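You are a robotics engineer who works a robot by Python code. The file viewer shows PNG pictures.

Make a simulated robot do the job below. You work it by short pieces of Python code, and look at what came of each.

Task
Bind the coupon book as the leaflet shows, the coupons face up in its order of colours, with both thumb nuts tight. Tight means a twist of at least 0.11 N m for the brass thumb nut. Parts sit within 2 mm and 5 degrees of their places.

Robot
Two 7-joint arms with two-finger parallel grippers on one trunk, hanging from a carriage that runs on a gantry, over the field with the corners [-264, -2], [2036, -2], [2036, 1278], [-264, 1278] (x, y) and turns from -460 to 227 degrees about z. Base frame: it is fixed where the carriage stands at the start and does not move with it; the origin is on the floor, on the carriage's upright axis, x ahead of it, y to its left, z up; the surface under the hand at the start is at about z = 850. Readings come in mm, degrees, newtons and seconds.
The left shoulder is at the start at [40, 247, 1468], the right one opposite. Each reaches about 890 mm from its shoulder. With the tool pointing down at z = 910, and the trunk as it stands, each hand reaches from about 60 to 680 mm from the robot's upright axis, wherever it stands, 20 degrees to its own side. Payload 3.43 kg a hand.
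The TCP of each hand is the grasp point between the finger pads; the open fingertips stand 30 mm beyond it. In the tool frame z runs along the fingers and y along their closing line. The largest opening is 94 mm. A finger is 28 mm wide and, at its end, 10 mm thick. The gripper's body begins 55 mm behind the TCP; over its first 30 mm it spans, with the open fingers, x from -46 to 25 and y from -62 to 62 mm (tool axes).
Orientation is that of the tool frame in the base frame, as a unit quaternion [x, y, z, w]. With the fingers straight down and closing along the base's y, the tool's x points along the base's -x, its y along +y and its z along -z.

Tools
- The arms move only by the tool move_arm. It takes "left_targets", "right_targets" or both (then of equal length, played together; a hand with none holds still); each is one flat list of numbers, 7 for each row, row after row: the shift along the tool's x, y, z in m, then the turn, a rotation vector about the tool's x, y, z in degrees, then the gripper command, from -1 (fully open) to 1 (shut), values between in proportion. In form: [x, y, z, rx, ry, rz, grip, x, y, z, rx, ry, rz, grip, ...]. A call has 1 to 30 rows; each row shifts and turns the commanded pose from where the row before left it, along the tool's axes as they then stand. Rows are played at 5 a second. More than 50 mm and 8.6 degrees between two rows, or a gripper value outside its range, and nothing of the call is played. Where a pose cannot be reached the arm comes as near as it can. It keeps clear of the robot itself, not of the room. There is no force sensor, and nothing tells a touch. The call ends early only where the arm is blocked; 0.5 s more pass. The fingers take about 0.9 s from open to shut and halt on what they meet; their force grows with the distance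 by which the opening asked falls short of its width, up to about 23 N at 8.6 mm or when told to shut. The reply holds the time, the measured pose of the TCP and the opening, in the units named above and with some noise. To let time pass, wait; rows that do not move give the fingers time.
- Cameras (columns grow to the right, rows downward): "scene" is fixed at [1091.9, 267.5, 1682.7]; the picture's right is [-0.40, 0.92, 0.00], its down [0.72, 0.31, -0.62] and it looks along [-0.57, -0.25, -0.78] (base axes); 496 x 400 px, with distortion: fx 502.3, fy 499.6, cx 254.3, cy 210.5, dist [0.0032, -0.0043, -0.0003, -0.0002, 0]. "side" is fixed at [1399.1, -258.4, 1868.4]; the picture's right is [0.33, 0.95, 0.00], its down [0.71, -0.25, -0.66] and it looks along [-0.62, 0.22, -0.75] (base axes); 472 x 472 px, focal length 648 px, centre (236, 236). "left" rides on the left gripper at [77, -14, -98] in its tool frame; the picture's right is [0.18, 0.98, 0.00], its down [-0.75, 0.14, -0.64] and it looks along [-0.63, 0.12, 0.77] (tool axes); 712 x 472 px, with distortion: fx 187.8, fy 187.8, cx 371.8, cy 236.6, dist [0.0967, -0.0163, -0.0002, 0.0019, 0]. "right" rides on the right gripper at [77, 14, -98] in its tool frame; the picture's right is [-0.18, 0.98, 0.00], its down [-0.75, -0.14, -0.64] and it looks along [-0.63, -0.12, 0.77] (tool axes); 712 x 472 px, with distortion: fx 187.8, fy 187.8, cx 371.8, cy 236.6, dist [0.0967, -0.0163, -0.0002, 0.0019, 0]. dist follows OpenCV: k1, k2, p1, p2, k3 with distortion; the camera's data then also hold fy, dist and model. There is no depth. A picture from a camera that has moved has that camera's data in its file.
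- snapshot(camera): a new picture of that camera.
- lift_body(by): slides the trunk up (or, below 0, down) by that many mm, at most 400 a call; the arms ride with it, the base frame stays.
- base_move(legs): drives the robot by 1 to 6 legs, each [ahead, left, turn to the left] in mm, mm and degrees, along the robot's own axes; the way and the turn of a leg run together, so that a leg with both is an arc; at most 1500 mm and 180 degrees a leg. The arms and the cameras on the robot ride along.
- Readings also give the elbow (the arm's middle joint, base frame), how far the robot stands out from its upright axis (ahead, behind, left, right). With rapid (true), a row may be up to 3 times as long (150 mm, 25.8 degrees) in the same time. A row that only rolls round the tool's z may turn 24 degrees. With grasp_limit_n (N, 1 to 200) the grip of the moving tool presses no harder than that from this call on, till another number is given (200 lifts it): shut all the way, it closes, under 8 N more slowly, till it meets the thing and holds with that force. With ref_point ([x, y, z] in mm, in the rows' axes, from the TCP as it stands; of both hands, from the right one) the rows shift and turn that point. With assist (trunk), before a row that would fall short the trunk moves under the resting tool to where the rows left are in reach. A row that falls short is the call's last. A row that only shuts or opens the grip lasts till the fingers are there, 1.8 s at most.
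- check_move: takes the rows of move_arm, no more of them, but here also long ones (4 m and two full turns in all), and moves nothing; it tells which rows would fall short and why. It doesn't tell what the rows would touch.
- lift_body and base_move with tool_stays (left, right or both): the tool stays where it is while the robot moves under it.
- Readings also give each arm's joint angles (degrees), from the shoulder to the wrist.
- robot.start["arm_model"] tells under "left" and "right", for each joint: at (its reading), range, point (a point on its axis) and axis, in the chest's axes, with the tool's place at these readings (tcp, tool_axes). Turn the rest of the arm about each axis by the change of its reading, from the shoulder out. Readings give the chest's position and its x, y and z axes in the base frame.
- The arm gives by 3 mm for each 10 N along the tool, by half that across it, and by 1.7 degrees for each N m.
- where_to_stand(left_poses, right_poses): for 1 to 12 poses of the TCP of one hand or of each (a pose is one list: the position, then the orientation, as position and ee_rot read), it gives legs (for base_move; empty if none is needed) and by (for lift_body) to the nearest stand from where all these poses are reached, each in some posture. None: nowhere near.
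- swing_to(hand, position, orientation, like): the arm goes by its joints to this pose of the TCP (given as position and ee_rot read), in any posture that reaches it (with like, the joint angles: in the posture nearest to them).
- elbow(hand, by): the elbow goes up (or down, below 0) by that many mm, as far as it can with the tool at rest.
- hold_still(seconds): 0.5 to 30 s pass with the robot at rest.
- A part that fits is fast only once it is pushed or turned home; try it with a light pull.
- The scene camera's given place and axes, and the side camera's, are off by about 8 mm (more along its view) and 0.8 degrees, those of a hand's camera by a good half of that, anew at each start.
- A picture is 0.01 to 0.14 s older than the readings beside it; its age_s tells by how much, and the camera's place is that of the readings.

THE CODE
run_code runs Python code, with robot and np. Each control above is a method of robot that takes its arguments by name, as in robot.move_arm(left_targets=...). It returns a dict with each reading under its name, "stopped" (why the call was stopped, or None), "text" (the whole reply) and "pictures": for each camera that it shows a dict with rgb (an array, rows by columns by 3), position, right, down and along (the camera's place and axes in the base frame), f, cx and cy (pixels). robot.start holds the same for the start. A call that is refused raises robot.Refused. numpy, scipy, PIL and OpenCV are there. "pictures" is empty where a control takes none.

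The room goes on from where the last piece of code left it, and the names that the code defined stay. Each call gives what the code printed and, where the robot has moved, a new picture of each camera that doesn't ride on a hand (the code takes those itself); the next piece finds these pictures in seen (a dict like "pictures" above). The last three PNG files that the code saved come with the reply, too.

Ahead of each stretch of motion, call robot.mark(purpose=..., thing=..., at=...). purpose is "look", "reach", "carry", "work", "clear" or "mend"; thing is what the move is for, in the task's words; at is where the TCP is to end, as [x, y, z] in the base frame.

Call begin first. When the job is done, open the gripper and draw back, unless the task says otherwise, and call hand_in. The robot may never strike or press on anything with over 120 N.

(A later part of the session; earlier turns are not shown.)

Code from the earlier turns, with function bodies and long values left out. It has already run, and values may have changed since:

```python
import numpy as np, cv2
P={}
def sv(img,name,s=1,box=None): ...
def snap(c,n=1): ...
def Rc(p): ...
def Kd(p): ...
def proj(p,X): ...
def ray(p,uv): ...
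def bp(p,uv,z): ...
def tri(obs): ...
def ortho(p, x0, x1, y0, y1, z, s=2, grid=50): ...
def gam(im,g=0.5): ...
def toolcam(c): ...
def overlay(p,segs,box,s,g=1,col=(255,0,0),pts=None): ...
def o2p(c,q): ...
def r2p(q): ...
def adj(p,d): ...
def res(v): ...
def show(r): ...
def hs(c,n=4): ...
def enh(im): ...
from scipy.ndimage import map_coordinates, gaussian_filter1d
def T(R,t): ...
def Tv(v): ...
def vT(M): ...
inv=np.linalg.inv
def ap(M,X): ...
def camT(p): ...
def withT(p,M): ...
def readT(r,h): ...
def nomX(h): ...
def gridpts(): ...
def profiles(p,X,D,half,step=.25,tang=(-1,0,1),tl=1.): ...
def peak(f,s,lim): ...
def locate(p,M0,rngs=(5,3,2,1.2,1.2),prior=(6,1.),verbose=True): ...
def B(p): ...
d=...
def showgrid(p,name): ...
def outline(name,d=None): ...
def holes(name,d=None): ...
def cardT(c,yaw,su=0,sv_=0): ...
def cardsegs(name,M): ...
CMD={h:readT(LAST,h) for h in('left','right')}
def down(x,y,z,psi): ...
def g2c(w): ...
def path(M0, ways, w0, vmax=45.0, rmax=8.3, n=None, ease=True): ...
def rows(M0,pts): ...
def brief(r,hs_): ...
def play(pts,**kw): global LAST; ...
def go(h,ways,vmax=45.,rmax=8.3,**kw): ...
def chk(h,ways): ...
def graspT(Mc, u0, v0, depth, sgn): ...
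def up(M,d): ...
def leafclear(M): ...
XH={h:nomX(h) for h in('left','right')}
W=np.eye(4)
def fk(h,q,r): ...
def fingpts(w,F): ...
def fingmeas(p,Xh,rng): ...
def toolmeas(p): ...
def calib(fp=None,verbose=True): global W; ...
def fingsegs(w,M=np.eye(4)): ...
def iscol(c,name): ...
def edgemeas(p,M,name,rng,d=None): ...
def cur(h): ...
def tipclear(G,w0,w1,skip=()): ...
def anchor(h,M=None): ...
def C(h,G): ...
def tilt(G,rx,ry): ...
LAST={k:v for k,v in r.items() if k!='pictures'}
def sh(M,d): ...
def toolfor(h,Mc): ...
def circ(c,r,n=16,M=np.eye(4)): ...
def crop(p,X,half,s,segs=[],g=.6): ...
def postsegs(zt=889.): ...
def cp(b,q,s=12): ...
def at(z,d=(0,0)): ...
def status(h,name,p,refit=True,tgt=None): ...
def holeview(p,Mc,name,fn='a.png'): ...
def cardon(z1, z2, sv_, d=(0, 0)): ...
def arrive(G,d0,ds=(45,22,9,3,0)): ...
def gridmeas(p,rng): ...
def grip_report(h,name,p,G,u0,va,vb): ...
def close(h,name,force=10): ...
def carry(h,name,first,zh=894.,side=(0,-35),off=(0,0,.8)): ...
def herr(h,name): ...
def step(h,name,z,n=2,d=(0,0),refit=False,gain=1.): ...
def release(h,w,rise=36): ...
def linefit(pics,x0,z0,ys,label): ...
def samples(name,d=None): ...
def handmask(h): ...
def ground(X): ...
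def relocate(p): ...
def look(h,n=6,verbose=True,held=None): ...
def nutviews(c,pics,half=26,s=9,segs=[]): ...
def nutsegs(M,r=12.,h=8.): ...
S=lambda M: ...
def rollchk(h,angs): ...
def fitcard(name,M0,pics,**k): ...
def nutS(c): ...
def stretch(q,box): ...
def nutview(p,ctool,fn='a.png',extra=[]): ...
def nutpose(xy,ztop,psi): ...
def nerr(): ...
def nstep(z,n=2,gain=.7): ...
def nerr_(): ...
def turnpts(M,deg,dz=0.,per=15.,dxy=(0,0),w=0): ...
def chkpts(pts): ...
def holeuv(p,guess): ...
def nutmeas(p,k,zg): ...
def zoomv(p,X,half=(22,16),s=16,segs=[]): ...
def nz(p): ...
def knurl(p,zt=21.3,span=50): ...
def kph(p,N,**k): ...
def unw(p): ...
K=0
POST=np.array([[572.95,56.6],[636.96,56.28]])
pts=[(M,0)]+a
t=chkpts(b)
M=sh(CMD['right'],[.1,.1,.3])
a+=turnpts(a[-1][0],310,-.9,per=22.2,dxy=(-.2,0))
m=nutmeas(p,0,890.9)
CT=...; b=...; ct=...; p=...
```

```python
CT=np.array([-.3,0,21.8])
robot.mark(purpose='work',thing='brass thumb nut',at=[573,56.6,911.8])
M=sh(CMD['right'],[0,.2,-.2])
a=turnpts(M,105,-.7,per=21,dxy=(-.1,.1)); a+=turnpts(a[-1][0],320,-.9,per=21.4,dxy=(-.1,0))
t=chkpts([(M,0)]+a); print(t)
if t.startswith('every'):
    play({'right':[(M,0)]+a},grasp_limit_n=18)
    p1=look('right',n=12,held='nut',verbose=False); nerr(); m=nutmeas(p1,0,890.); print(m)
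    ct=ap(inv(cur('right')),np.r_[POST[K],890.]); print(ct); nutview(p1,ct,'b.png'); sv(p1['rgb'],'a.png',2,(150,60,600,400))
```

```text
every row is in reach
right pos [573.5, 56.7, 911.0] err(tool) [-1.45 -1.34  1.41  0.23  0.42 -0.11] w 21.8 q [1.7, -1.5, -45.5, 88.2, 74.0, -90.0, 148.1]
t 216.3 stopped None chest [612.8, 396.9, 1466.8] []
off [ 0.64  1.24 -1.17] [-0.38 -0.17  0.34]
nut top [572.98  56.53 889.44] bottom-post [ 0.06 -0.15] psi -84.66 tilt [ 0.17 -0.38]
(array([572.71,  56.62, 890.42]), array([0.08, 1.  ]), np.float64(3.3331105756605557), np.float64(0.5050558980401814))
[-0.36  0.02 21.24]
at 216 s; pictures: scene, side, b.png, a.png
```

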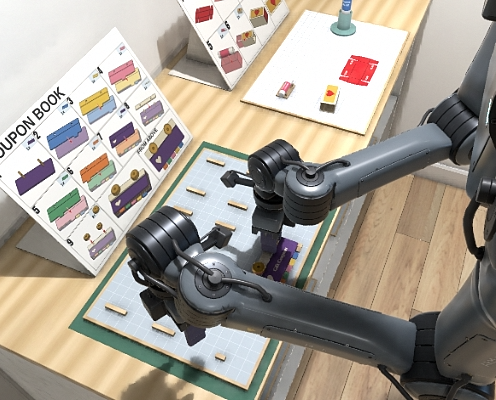

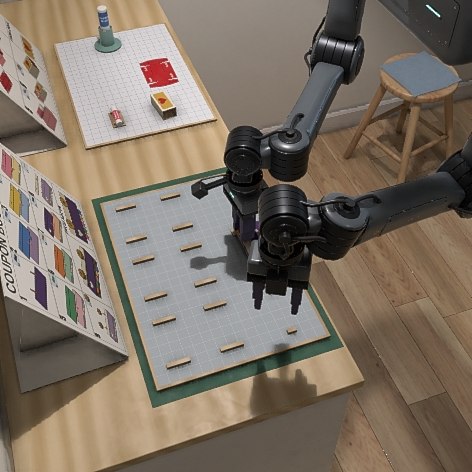

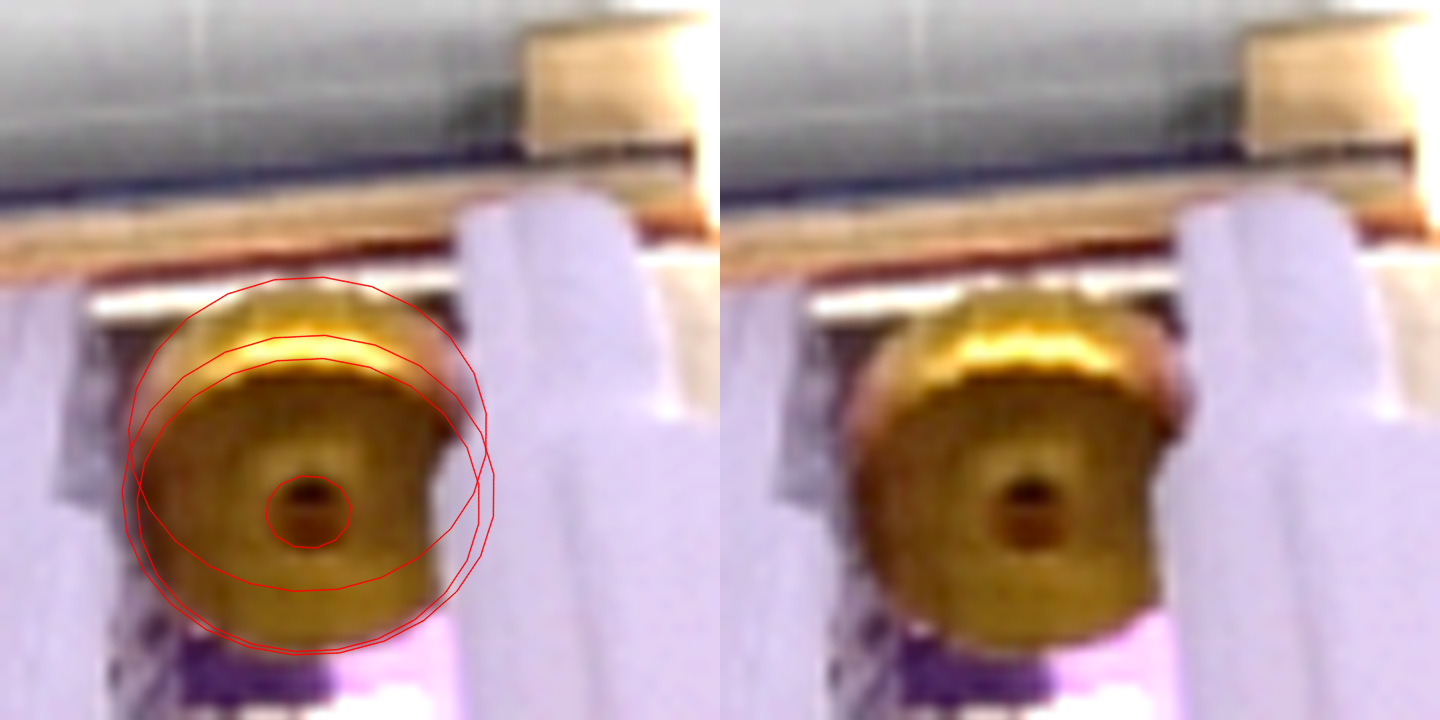

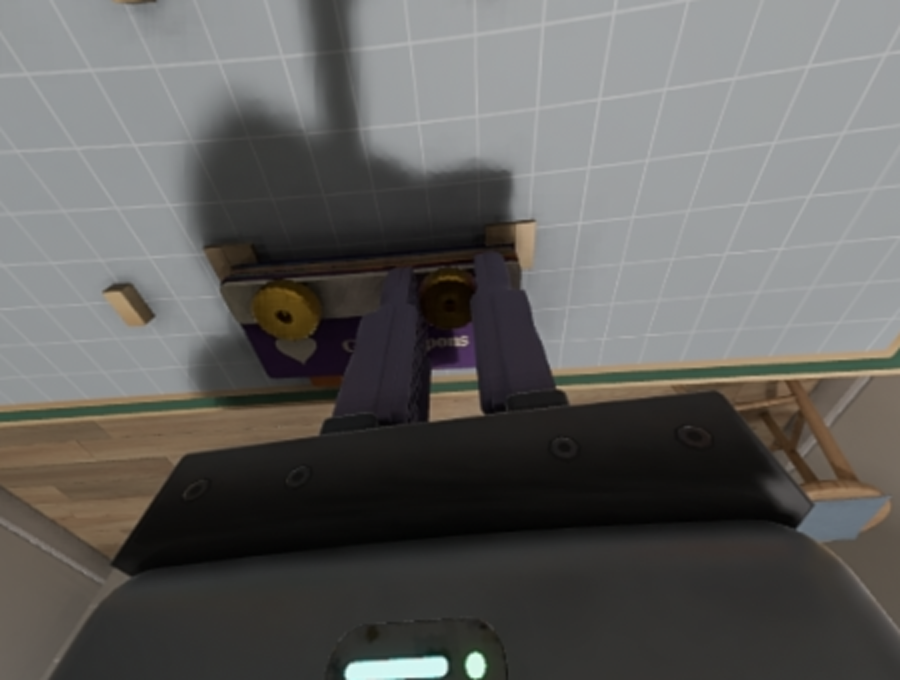

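```python
def yaw(): return np.degrees(np.arctan2(*cur('right')[1::-1,0]))
robot.mark(purpose='reach',thing='brass thumb nut',at=[573,56.6,912])
y0=yaw(); play({'right':[(CMD['right'],36)]}); p=look('right',n=12,held='nut',verbose=False); sb=y0-yaw(); print('spring back',sb); print(nutmeas(p,0,890.))
if sb<.35:
    play({'right':turnpts(sh(CMD['right'],[0,0,.6]),-345,.6,per=23.1,w=36,dxy=(.2,0))})
    p=look('right',held='nut',verbose=False); nerr(); print(nutmeas(p,0,890.))
ct=ap(inv(cur('right')),np.r_[POST[K],890.1]); print(ct); nutview(p,ct,'b.png')
```

```text
right pos [571.5, 57.1, 909.8] err(tool) [-2.02  0.62  2.61  0.24  0.09 -0.27] w 36.5 q [1.6, -1.6, -45.3, 87.9, 74.0, -90.1, 148.0]
t 217.0 stopped None chest [612.4, 397.0, 1466.8] []
off [-0.88  1.67 -2.28] [-0.12 -0.11  0.19]
spring back 0.14436240358196528
(array([572.85,  56.61, 890.17]), array([0.1 , 0.99]), np.float64(3.4544705684859025), np.float64(0.5318290680719089))
right pos [573.6, 56.5, 910.0] err(tool) [-1.54 -0.93  3.61 -0.07  0.09 -0.51] w 36.5 q [1.5, -0.7, -21.4, 88.4, -70.3, -90.3, -77.0]
t 220.5 stopped None chest [611.8, 398.4, 1467.9] []
off [ 0.49  1.66 -3.3 ] [-0.17  0.17  0.59]
nut top [572.89  57.03 888.52] bottom-post [-0.1   0.39] psi -99.41 tilt [-0.17 -0.18]
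(array([572.63,  56.71, 890.44]), array([0.32, 0.95]), np.float64(3.4446019967098787), np.float64(0.562297448966445))
[ 0.12 -0.13 20.22]
at 220 s; pictures: scene, side, b.png
```

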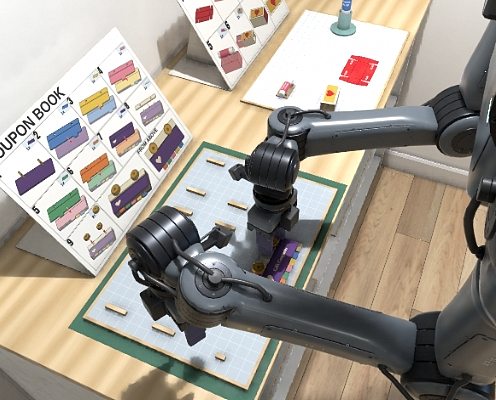

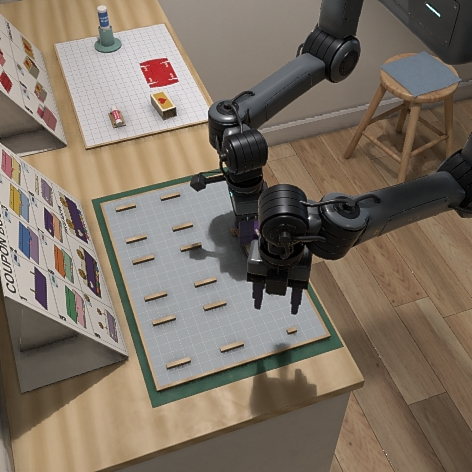

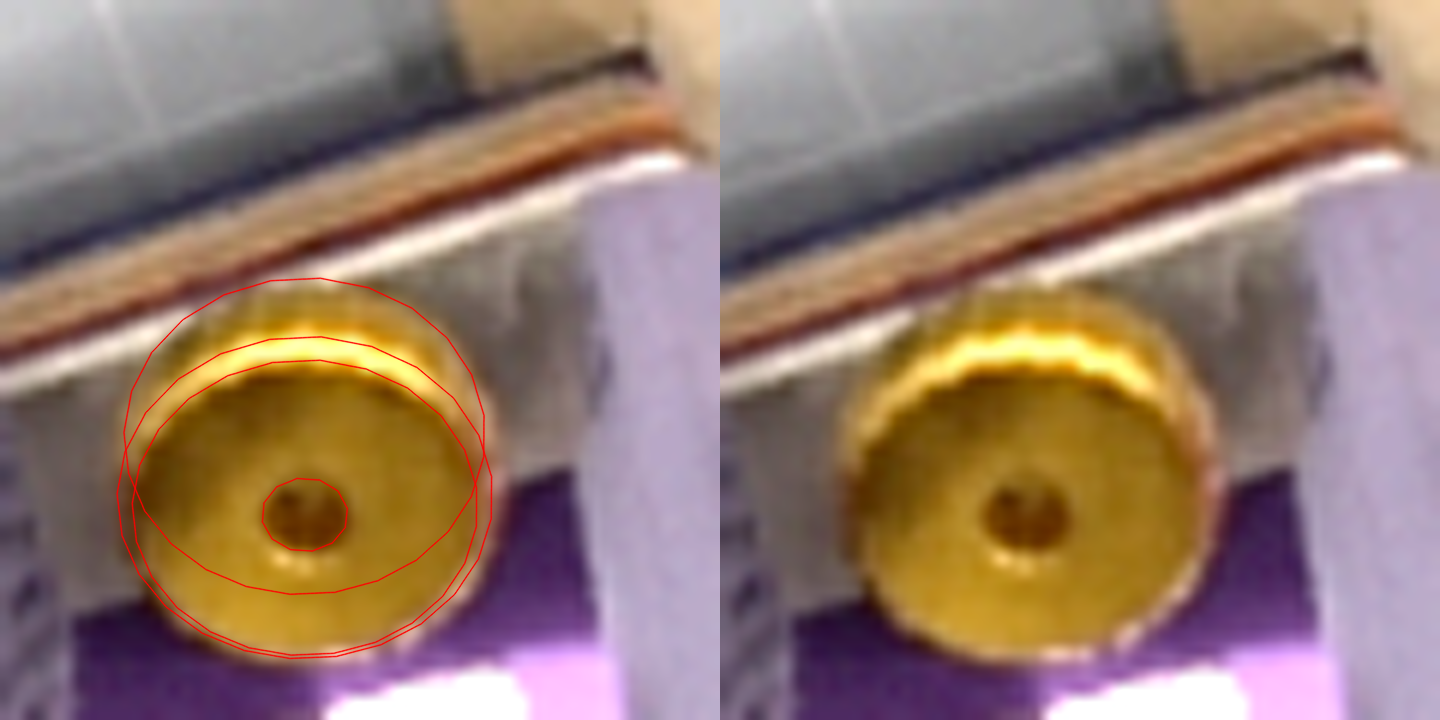

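```python
CT=np.array([0,0,21.3])
robot.mark(purpose='work',thing='brass thumb nut',at=[573,56.6,911])
M=sh(CMD['right'],[-.1,0,1.3])
a=turnpts(M,100,-1.1,per=20); a+=turnpts(a[-1][0],170,-.5,per=15.5)
play({'right':[(M,32),(M,0)]+a},grasp_limit_n=23)
p1=look('right',n=12,held='nut',verbose=False); nerr(); print(nutmeas(p1,0,890.))
play({'right':turnpts(CMD['right'],7.5,0)})
p2=look('right',n=12,held='nut',verbose=False); nerr(); print(nutmeas(p2,0,890.))
for q in (p1,p2): z=kph(q,24); print(np.abs(z).round(3),(np.degrees(np.angle(z))/24).round(1))
sv(np.hstack([nz(p1),nz(p2)]),'b.png'); sv(p2['rgb'],'a.png',2,(150,60,600,400))
```

```text
right pos [572.8, 56.5, 911.8] err(tool) [ 0.24 -1.42  1.51 -0.14 -0.33 -0.94] w 21.3 q [0.0, 1.3, -44.9, 91.3, 57.2, -90.8, 88.7]
t 224.8 stopped None chest [611.5, 398.6, 1468.0] []
off [-0.09  2.02 -1.93] [-0.11  0.19  0.94]
nut top [572.16  57.12 890.08] bottom-post [-0.83  0.49] psi -9.06 tilt [-0.18 -0.11]
(array([573.07,  56.95, 889.64]), array([-0.95,  0.32]), np.float64(3.5784085292739976), np.float64(0.6928679132835729))
right pos [574.4, 56.5, 910.7] err(tool) [ 1.58 -1.92  2.61 -0.18 -0.44 -0.59] w 22.3 q [0.9, 1.0, -45.9, 90.3, 61.1, -91.1, 93.5]
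t 225.3 stopped None chest [611.6, 398.5, 1467.9] []
off [ 0.83  1.83 -1.97] [0.   0.44 0.63]
nut top [572.98  56.98 890.04] bottom-post [-0.06  0.38] psi -16.87 tilt [-0.44  0.  ]
(array([573.08,  56.87, 889.53]), array([-0.9 ,  0.44]), np.float64(3.4738758858056222), np.float64(0.7406852613228496))
[0. 0. 0. 0. 0.] [ 7.5  5.9  7.2 -5.1  7.2]
[0.03 0.02 0.03 0.03 0.02] [-5.8 -3.3 -0.2  1.   2.5]
at 225 s; pictures: scene, side, b.png, a.png
```

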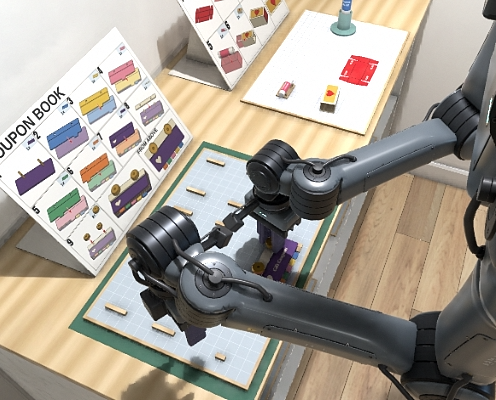

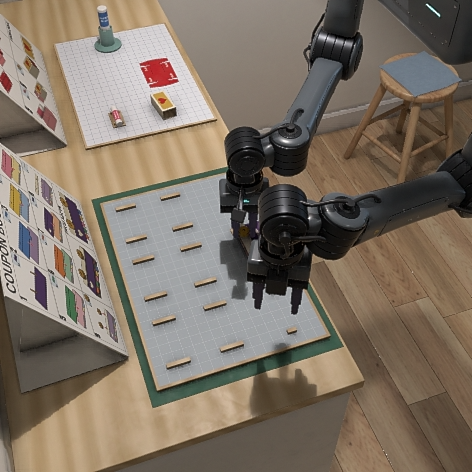

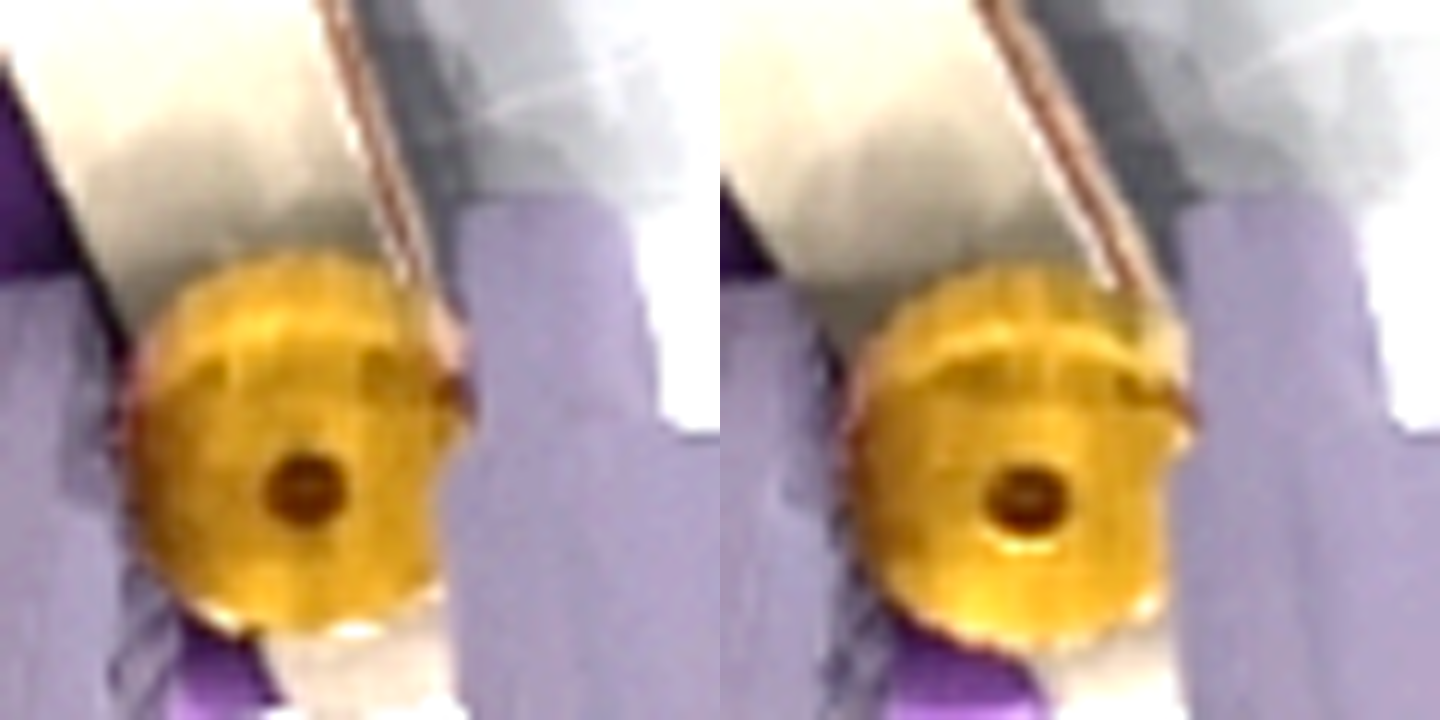

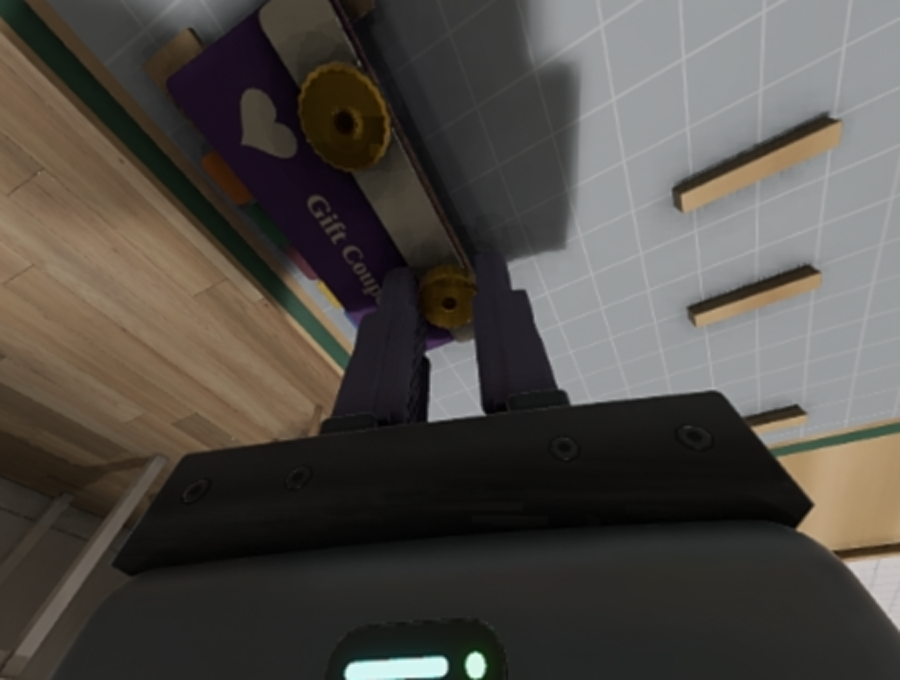

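```python
robot.mark(purpose='clear',thing='brass thumb nut',at=[573,56.6,950])
y0=yaw(); play({'right':[(sh(CMD['right'],[0,0,.5]),42)]}); p8=look('right',n=12,held='nut',verbose=False); sb=y0-yaw(); print('spring back',sb,sb/1.7); print(nutmeas(p8,0,890.))
q=B(p8); uv,rr,dd=holeuv(p8,proj(q,np.r_[POST[1],889.9])); print('nut1',bp(q,uv,889.9))
ct=ap(inv(cur('right')),np.r_[POST[K],889.8]); print(ct); nutview(p8,ct,'b.png'); sv(p8['rgb'],'a.png',2,(150,60,600,400))
```

```text
right pos [574.3, 57.7, 910.2] err(tool) [ 1.12 -3.04  3.61 -0.13 -0.1  -0.59] w 42.0 q [0.4, 0.7, -45.4, 90.6, 61.0, -90.7, 93.2]
t 226.0 stopped None chest [611.8, 398.5, 1467.9] []
off [ 1.67  2.38 -2.54] [-0.16  0.1   0.54]
spring back 0.08897338016488732 0.052337282449933714
(array([573.07,  56.85, 889.6 ]), array([-0.9 ,  0.43]), np.float64(3.6321951523523963), np.float64(0.7605963149169537))
nut1 [637.16  56.32 889.9 ]
[-0.71  1.11 21.48]
at 226 s; pictures: scene, side, b.png, a.png
```

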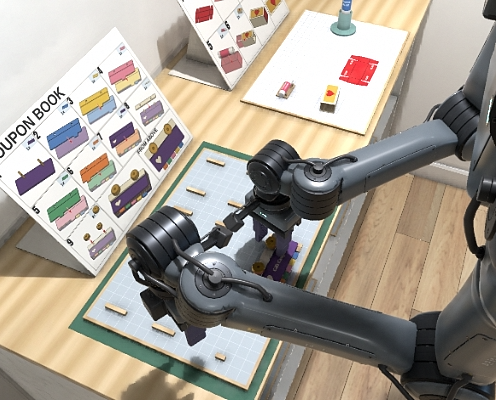

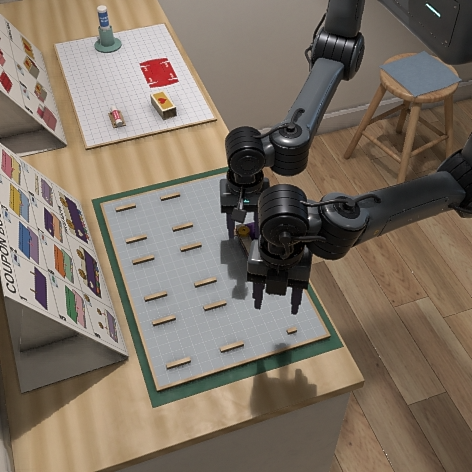

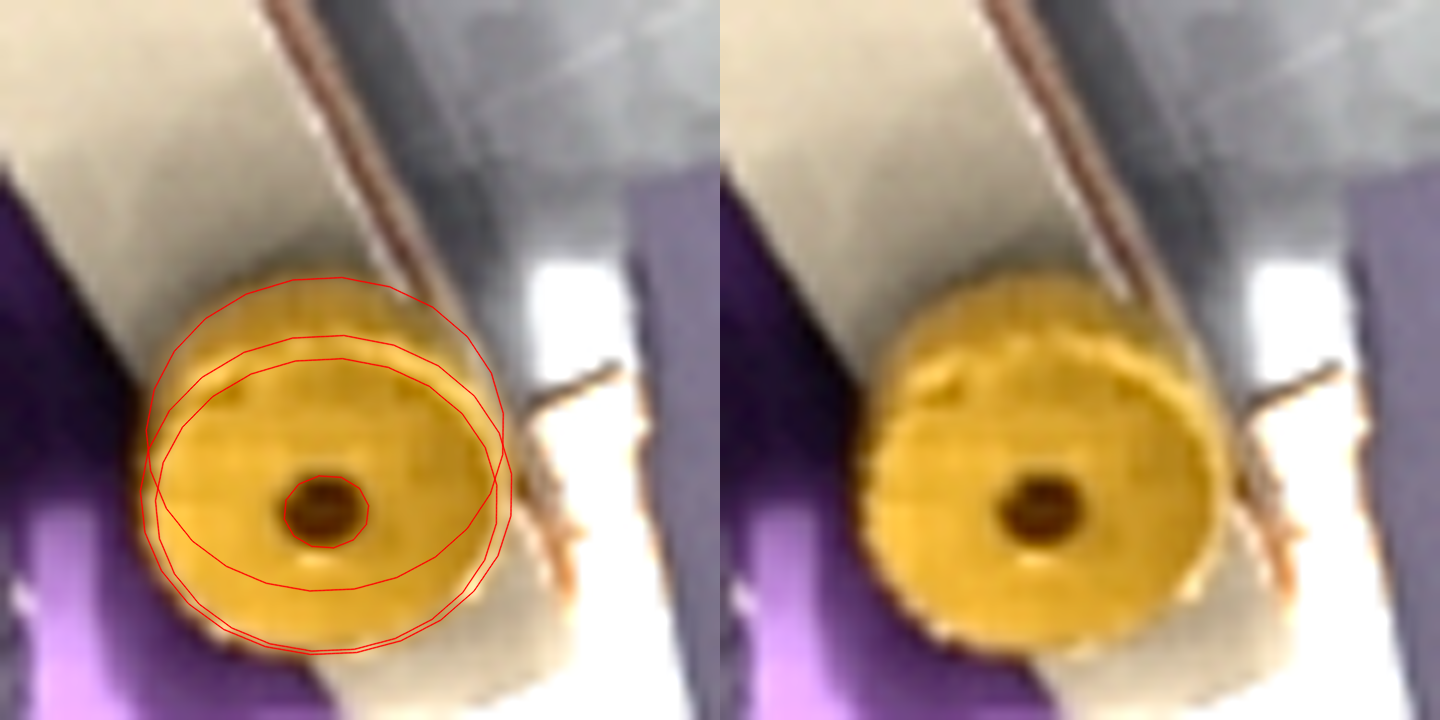

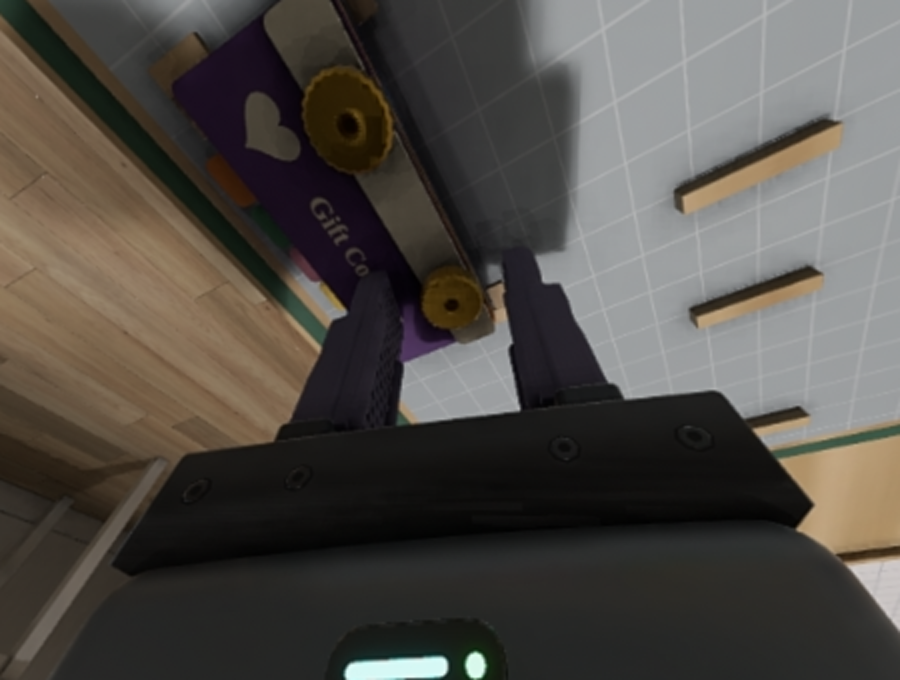

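```python
def topview(p,k,z=889.7,s=20,R=15):
    q=B(p); uv,_,_=holeuv(p,proj(q,np.r_[POST[k],z])); c=bp(q,uv,z)
    g=np.arange(-R,R,1/s); X,Y=np.meshgrid(g,-g); u=proj(q,np.stack([X+c[0],Y+c[1],np.full_like(X,z-.5)],-1))
    im=np.dstack([map_coordinates(p['rgb'][...,i].astype(float),[u[...,1],u[...,0]],order=3) for i in range(3)])
    m=im[(X**2+Y**2)<11**2]; lo,hi=np.percentile(m[:,:2],[1,99.5]); return np.clip((im-lo*.5)/(hi-lo*.5)*255,0,255).astype(np.uint8)
sv(np.hstack([topview(q,0,s=15) for q in (p1,p2,p8)]),'a.png')
sv(np.vstack([unw(q) for q in (p1,p2,p8)]),'b.png',4)
```

```text
at 226 s; pictures: a.png, b.png
```

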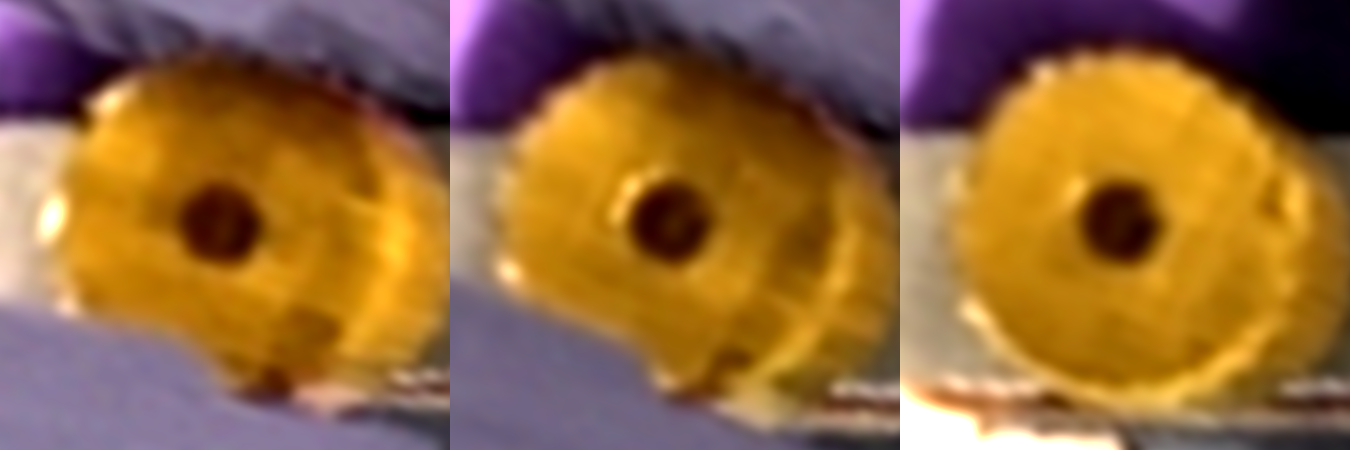

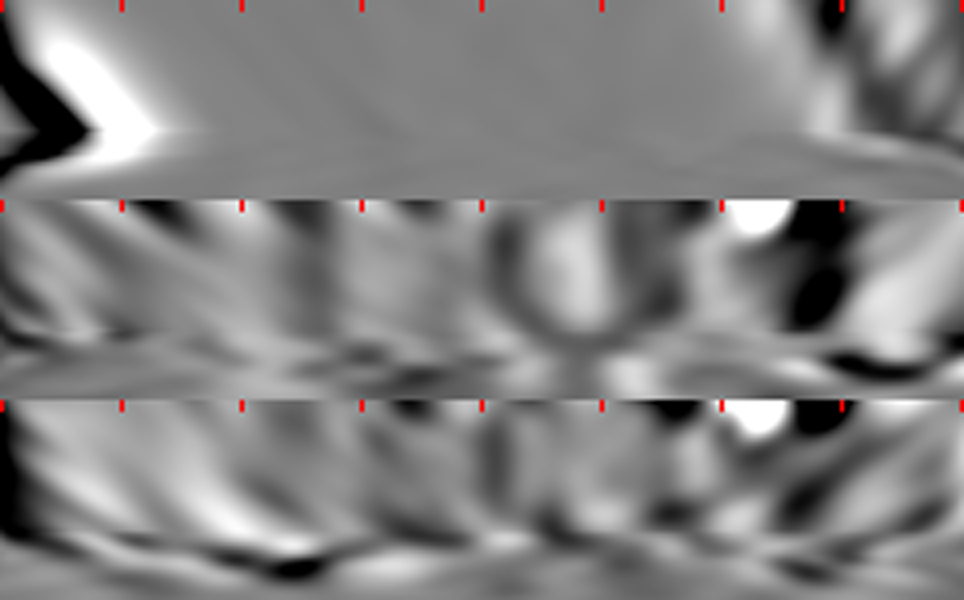

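```python
_kn=knurl
def knurl(p,zt=None,span=50):
    c0=ap(inv(p['Tb']@inv(XH['right'])),np.r_[POST[K],889.7]); zt=c0[2]
    q=withT(p,XH['right']); g=p['rgb'].astype(float)[...,:2].mean(2)
    uv,_,_=holeuv(p,proj(q,c0)); c=bp(q,uv,zt)
    th=np.radians(np.arange(-span,span+.1,.5)); out=[]
    for rr,dz in ((10.8,0),(11.4,.5),(11.8,1.2),(11.8,3),(11.8,5)):
        X=c+np.c_[rr*np.cos(th),rr*np.sin(th),np.full(len(th),dz)]; u=proj(q,X)
        I=map_coordinates(g,[u[:,1],u[:,0]],order=3); out.append(np.log(I)-gaussian_filter1d(np.log(I),10,mode='nearest'))
    return th,np.array(out),c
for q in (p1,p2,p8): z=kph(q,24); print(knurl(q)[2],np.abs(z).round(3),(np.degrees(np.angle(z))/24).round(1))
sv(np.vstack([unw(q) for q in (p1,p2,p8)]),'b.png',4)
```

```text
[ 0.96  0.02 21.68] [0.03 0.01 0.02 0.01 0.01] [ 0.8 -0.7 -4.3 -4.7 -3.6]
[ 0.23  0.09 21.64] [0.03 0.02 0.03 0.03 0.03] [-5.6 -3.1  0.   1.2  2.7]
[-0.6   0.85 21.58] [0.02 0.03 0.04 0.01 0.02] [-5.3 -3.5 -0.5  2.1  4.2]
at 226 s; pictures: b.png
```

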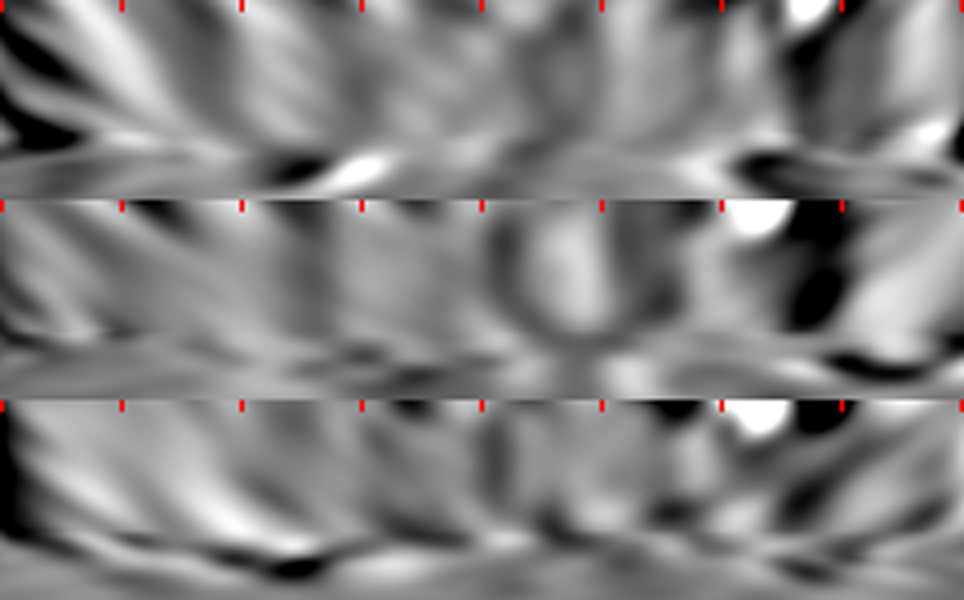

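```python
M=CMD['right']; E=sh(M,[-45,0,105])
robot.mark(purpose='clear',thing='brass thumb nut',at=E[:3,3].tolist())
play({'right':[(sh(M,[0,0,8]),42),(sh(M,[0,0,28]),46),(sh(M,[-12,0,58]),58),(sh(M,[-32,0,88]),70),(E,80)]})
pf=look('right',n=16,verbose=True)
sv(pf['rgb'],'a.png',2,(150,20,600,400))
q=B(pf); uv=proj(q,np.array([605,72,878.])); box=(int(uv[0])-90,max(0,int(uv[1])-85),int(uv[0])+90,int(uv[1])+85)
sv(overlay(q,nutS(np.r_[POST[0],889.8])+nutS(np.r_[POST[1],889.8]),box,6,.7),'b.png')
s=snap('scene',12); uv=proj(withT(s,P['scene']['Tb']),np.array([605,72,878.])); sv(s['rgb'],'c.png',10,(int(uv[0])-45,int(uv[1])-45,int(uv[0])+45,int(uv[1])+45))
```

```text
right pos [529.4, 58.6, 1015.8] err(tool) [ 0.95 -3.92  3.01 -0.08  0.24 -0.36] w 79.5 q [12.8, 20.4, -59.5, 112.3, 64.1, -113.9, 106.2]
t 227.5 stopped None chest [611.9, 398.6, 1467.7] []
n 665 med px 0.067 shift [-1.28  0.2   1.09] [ 0.15 -0.26 -0.02] sd [0.12 0.19 0.12 0.04 0.02 0.02]
off [ 0.9   2.97 -1.66] [-0.05 -0.14  0.39]
at 227 s; pictures: scene, side, a.png, b.png, c.png
```

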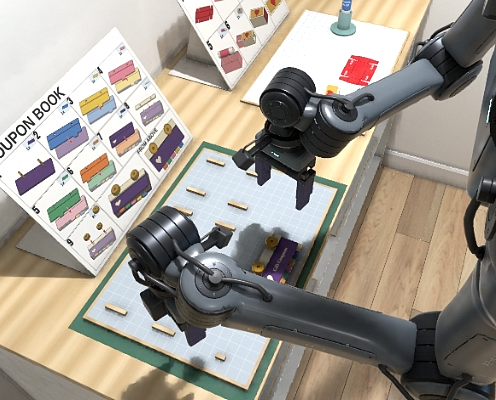

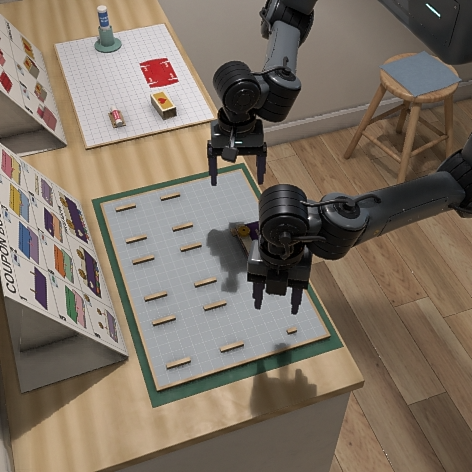

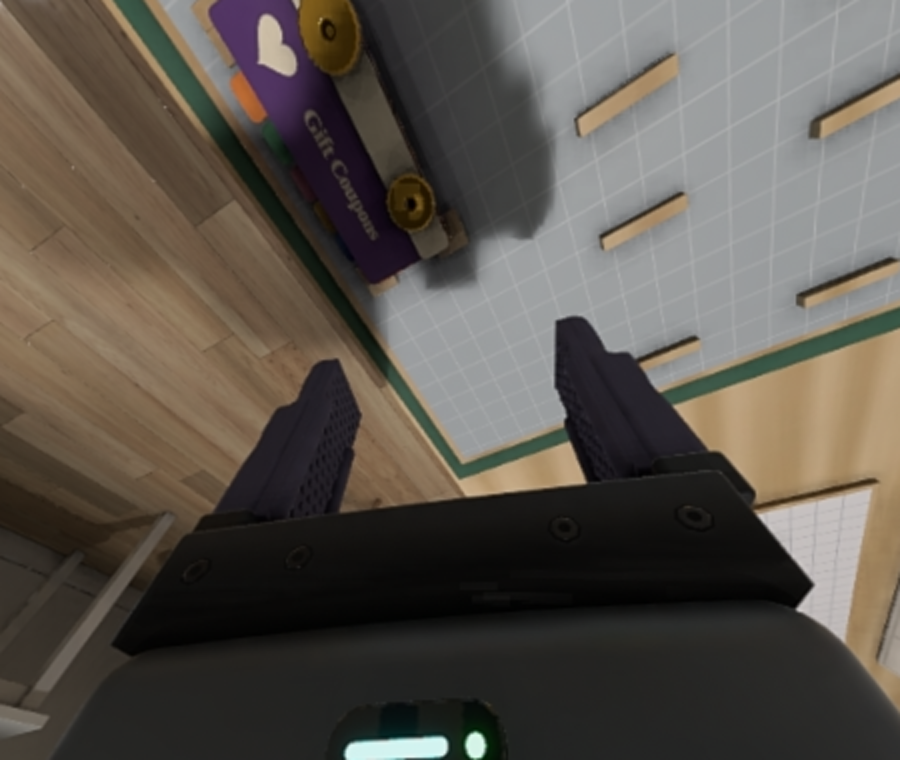

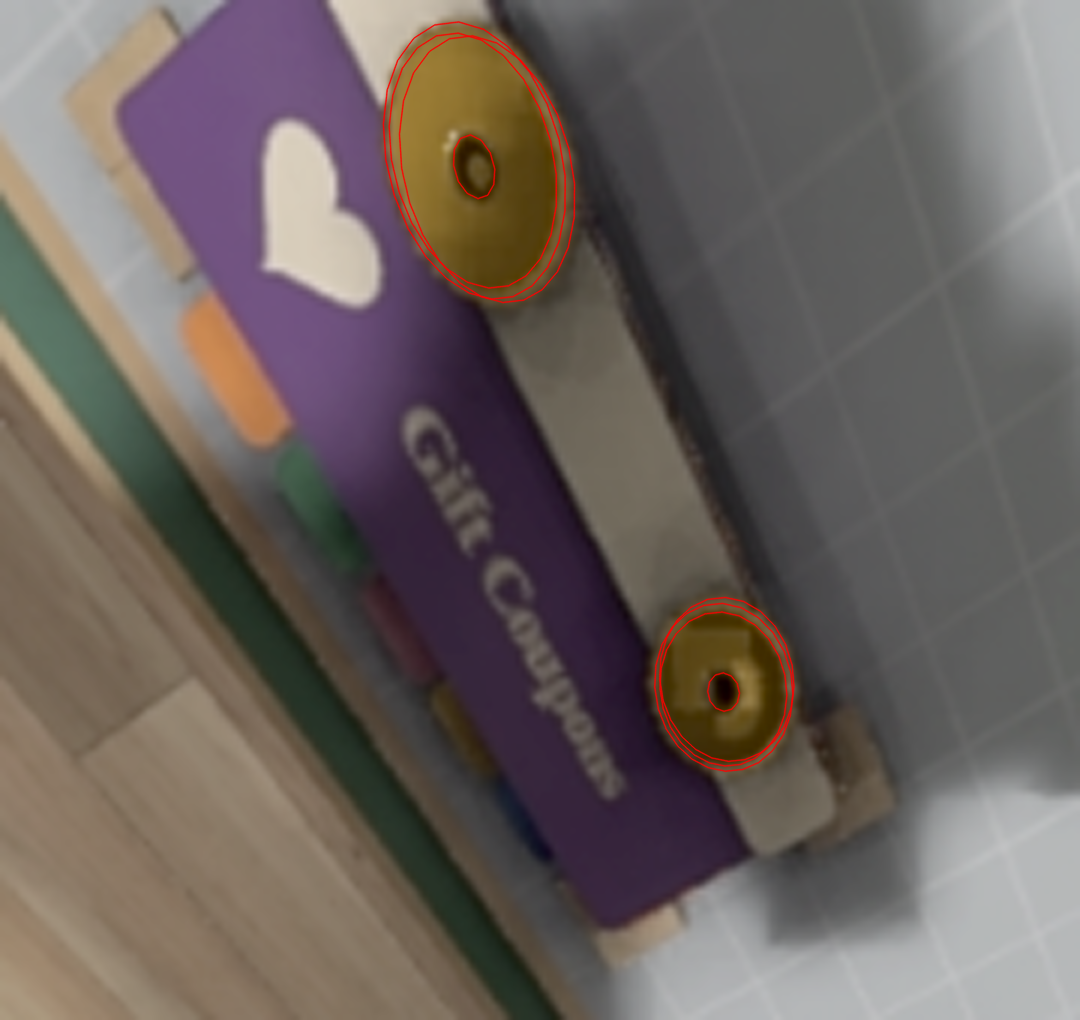

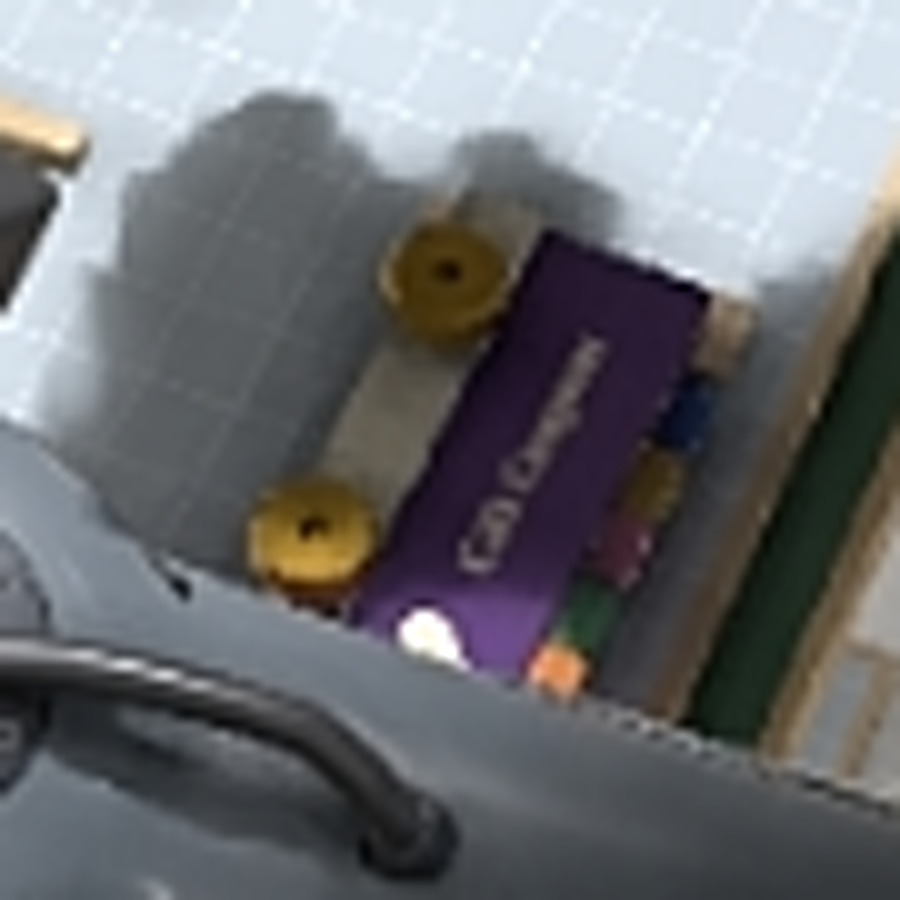

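```python
pl=hs('left',12); ql=withT(pl,W@toolmeas(pl)@XH['left']); uv=proj(ql,np.array([605,72,875.])); print(uv)
sv(pl['rgb'],'a.png',8,(int(uv[0])-60,max(0,int(uv[1])-45),int(uv[0])+60,int(uv[1])+45))
s=snap('scene',12); d=snap('side',12)
sv(s['rgb'],'b.png',6,(0,80,180,280))
st=robot.start['pictures']
sv(np.vstack([np.hstack([st['scene']['rgb'][:,:472],s['rgb'][:,:472].astype(np.uint8)]),np.hstack([st['side']['rgb'],d['rgb'].astype(np.uint8)])]),'c.png',1)
print(LAST['text'])
```

```text
[-10000. -10000.]
Traceback (most recent call last):
  File "code143", line 2, in <module>
    sv(pl['rgb'],'a.png',8,(int(uv[0])-60,max(0,int(uv[1])-45),int(uv[0])+60,int(uv[1])+45))
    ~~^^^^^^^^^^^^^^^^^^^^^^^^^^^^^^^^^^^^^^^^^^^^^^^^^^^^^^^^^^^^^^^^^^^^^^^^^^^^^^^^^^^^^^
  File "code1", line 13, in sv
    if s!=1: img=cv2.resize(img,None,fx=s,fy=s,interpolation=cv2.INTER_CUBIC)
                 ~~~~~~~~~~^^^^^^^^^^^^^^^^^^^^^^^^^^^^^^^^^^^^^^^^^^^^^^^^^^
cv2.error: OpenCV(4.12.0) /io/opencv/modules/imgproc/src/resize.cpp:4208: error: (-215:Assertion failed) !ssize.empty() in function 'resize'
at 227 s; pictures: none, as the robot has not moved
```

```python
s=snap('scene',12); d=snap('side',12)
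sv(s['rgb'],'b.png',6,(0,80,180,280))
st=robot.start['pictures']
sv(np.vstack([np.hstack([st['scene']['rgb'][:,:472],s['rgb'][:,:472].astype(np.uint8)]),np.hstack([st['side']['rgb'],d['rgb'].astype(np.uint8)])]),'c.png',1)
q=B(pf)
for k in (0,1):
    uv,_,_=holeuv(pf,proj(q,np.r_[POST[k],889.8])); print(k,bp(q,uv,889.8))
print(LAST['text'])
```

```text
0 [573.18  56.56 889.8 ]
1 [637.72  55.97 889.8 ]
time: 227.5
left_position: [829.7, 21.2, 1012.0]
left_ee_rot: [0.256, 0.967, 0.0, -0.002]
left_grip_width: 49.8
left_joint angles: [-5.8, -9.7, 5.9, 112.6, -29.7, -108.1, 80.0]
left_elbow: [806.6, 364.4, 1133.1]
right_position: [529.4, 58.6, 1015.8]
right_ee_rot: [0.989, -0.149, 0.002, 0.001]
right_grip_width: 79.5
right_joint angles: [12.8, 20.4, -59.5, 112.3, 64.1, -113.9, 106.2]
right_elbow: [276.3, 255.3, 1151.5]
right joints allow a turn about the tool's z of: [60.0, -100.0]
trunk travel left (down, up): [-781.0, 0.0]
robot x, y, heading: [610.4, 397.9, -87.9]
stands out: [438.0, 94.0, 312.0, 412.0]
chest position: [611.9, 398.6, 1467.7]
chest axes: [[0.0315, -0.9995, -0.0001], [0.9995, 0.0315, 0.0001], [-0.0001, -0.0001, 1.0]]
at 227 s; pictures: b.png, c.png
```

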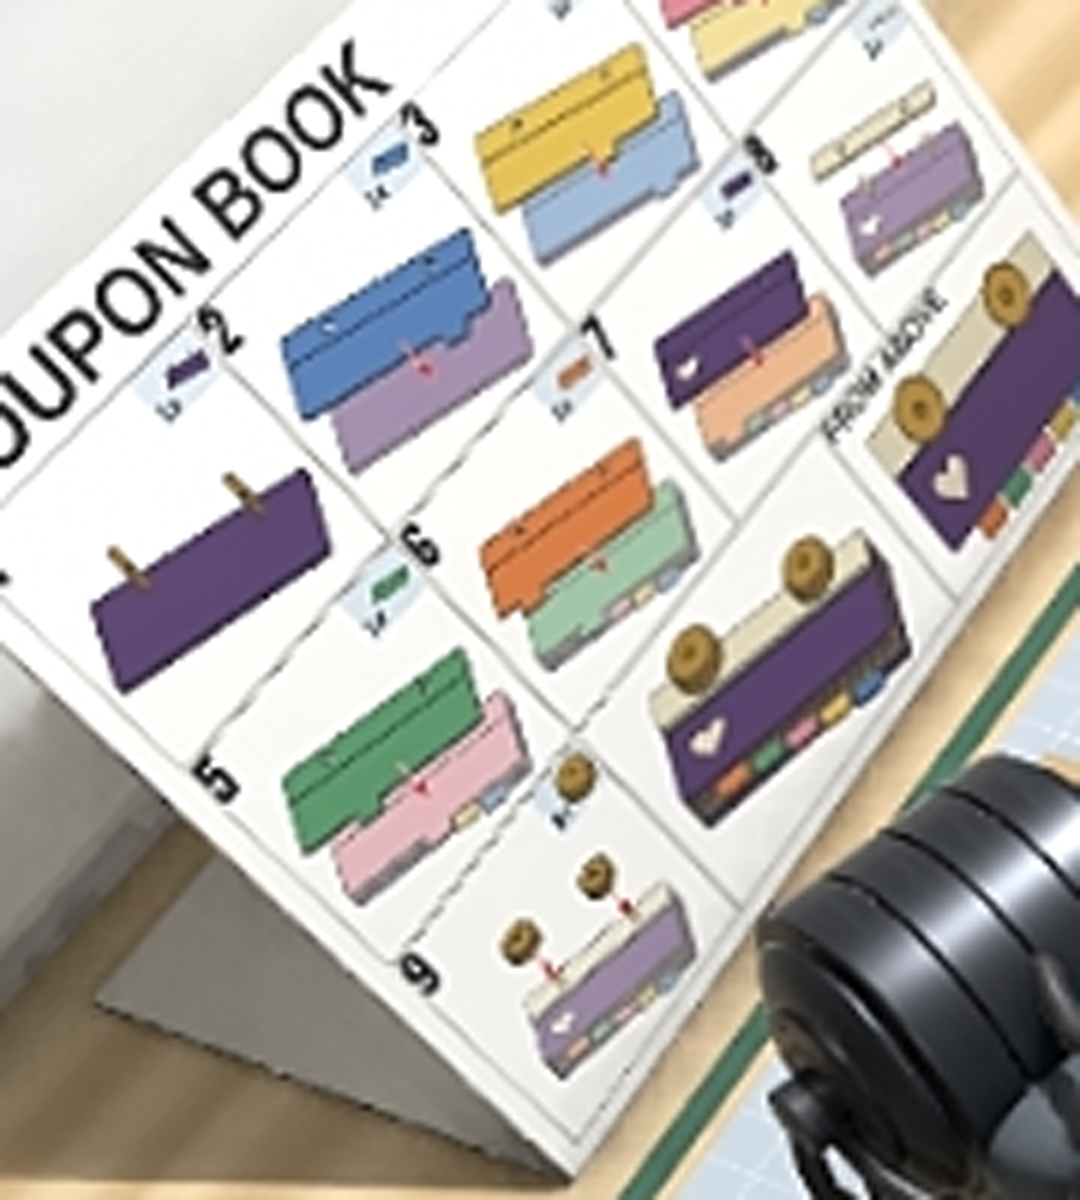

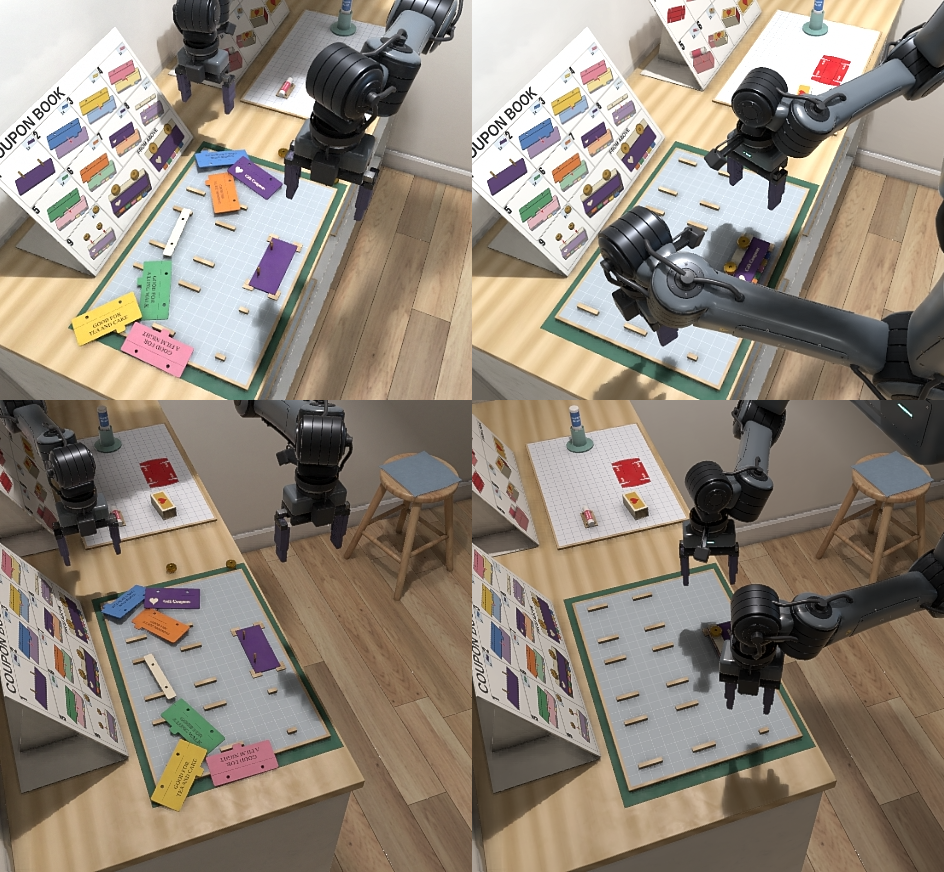

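Request:
hand_in()

```text
Handed in.
```

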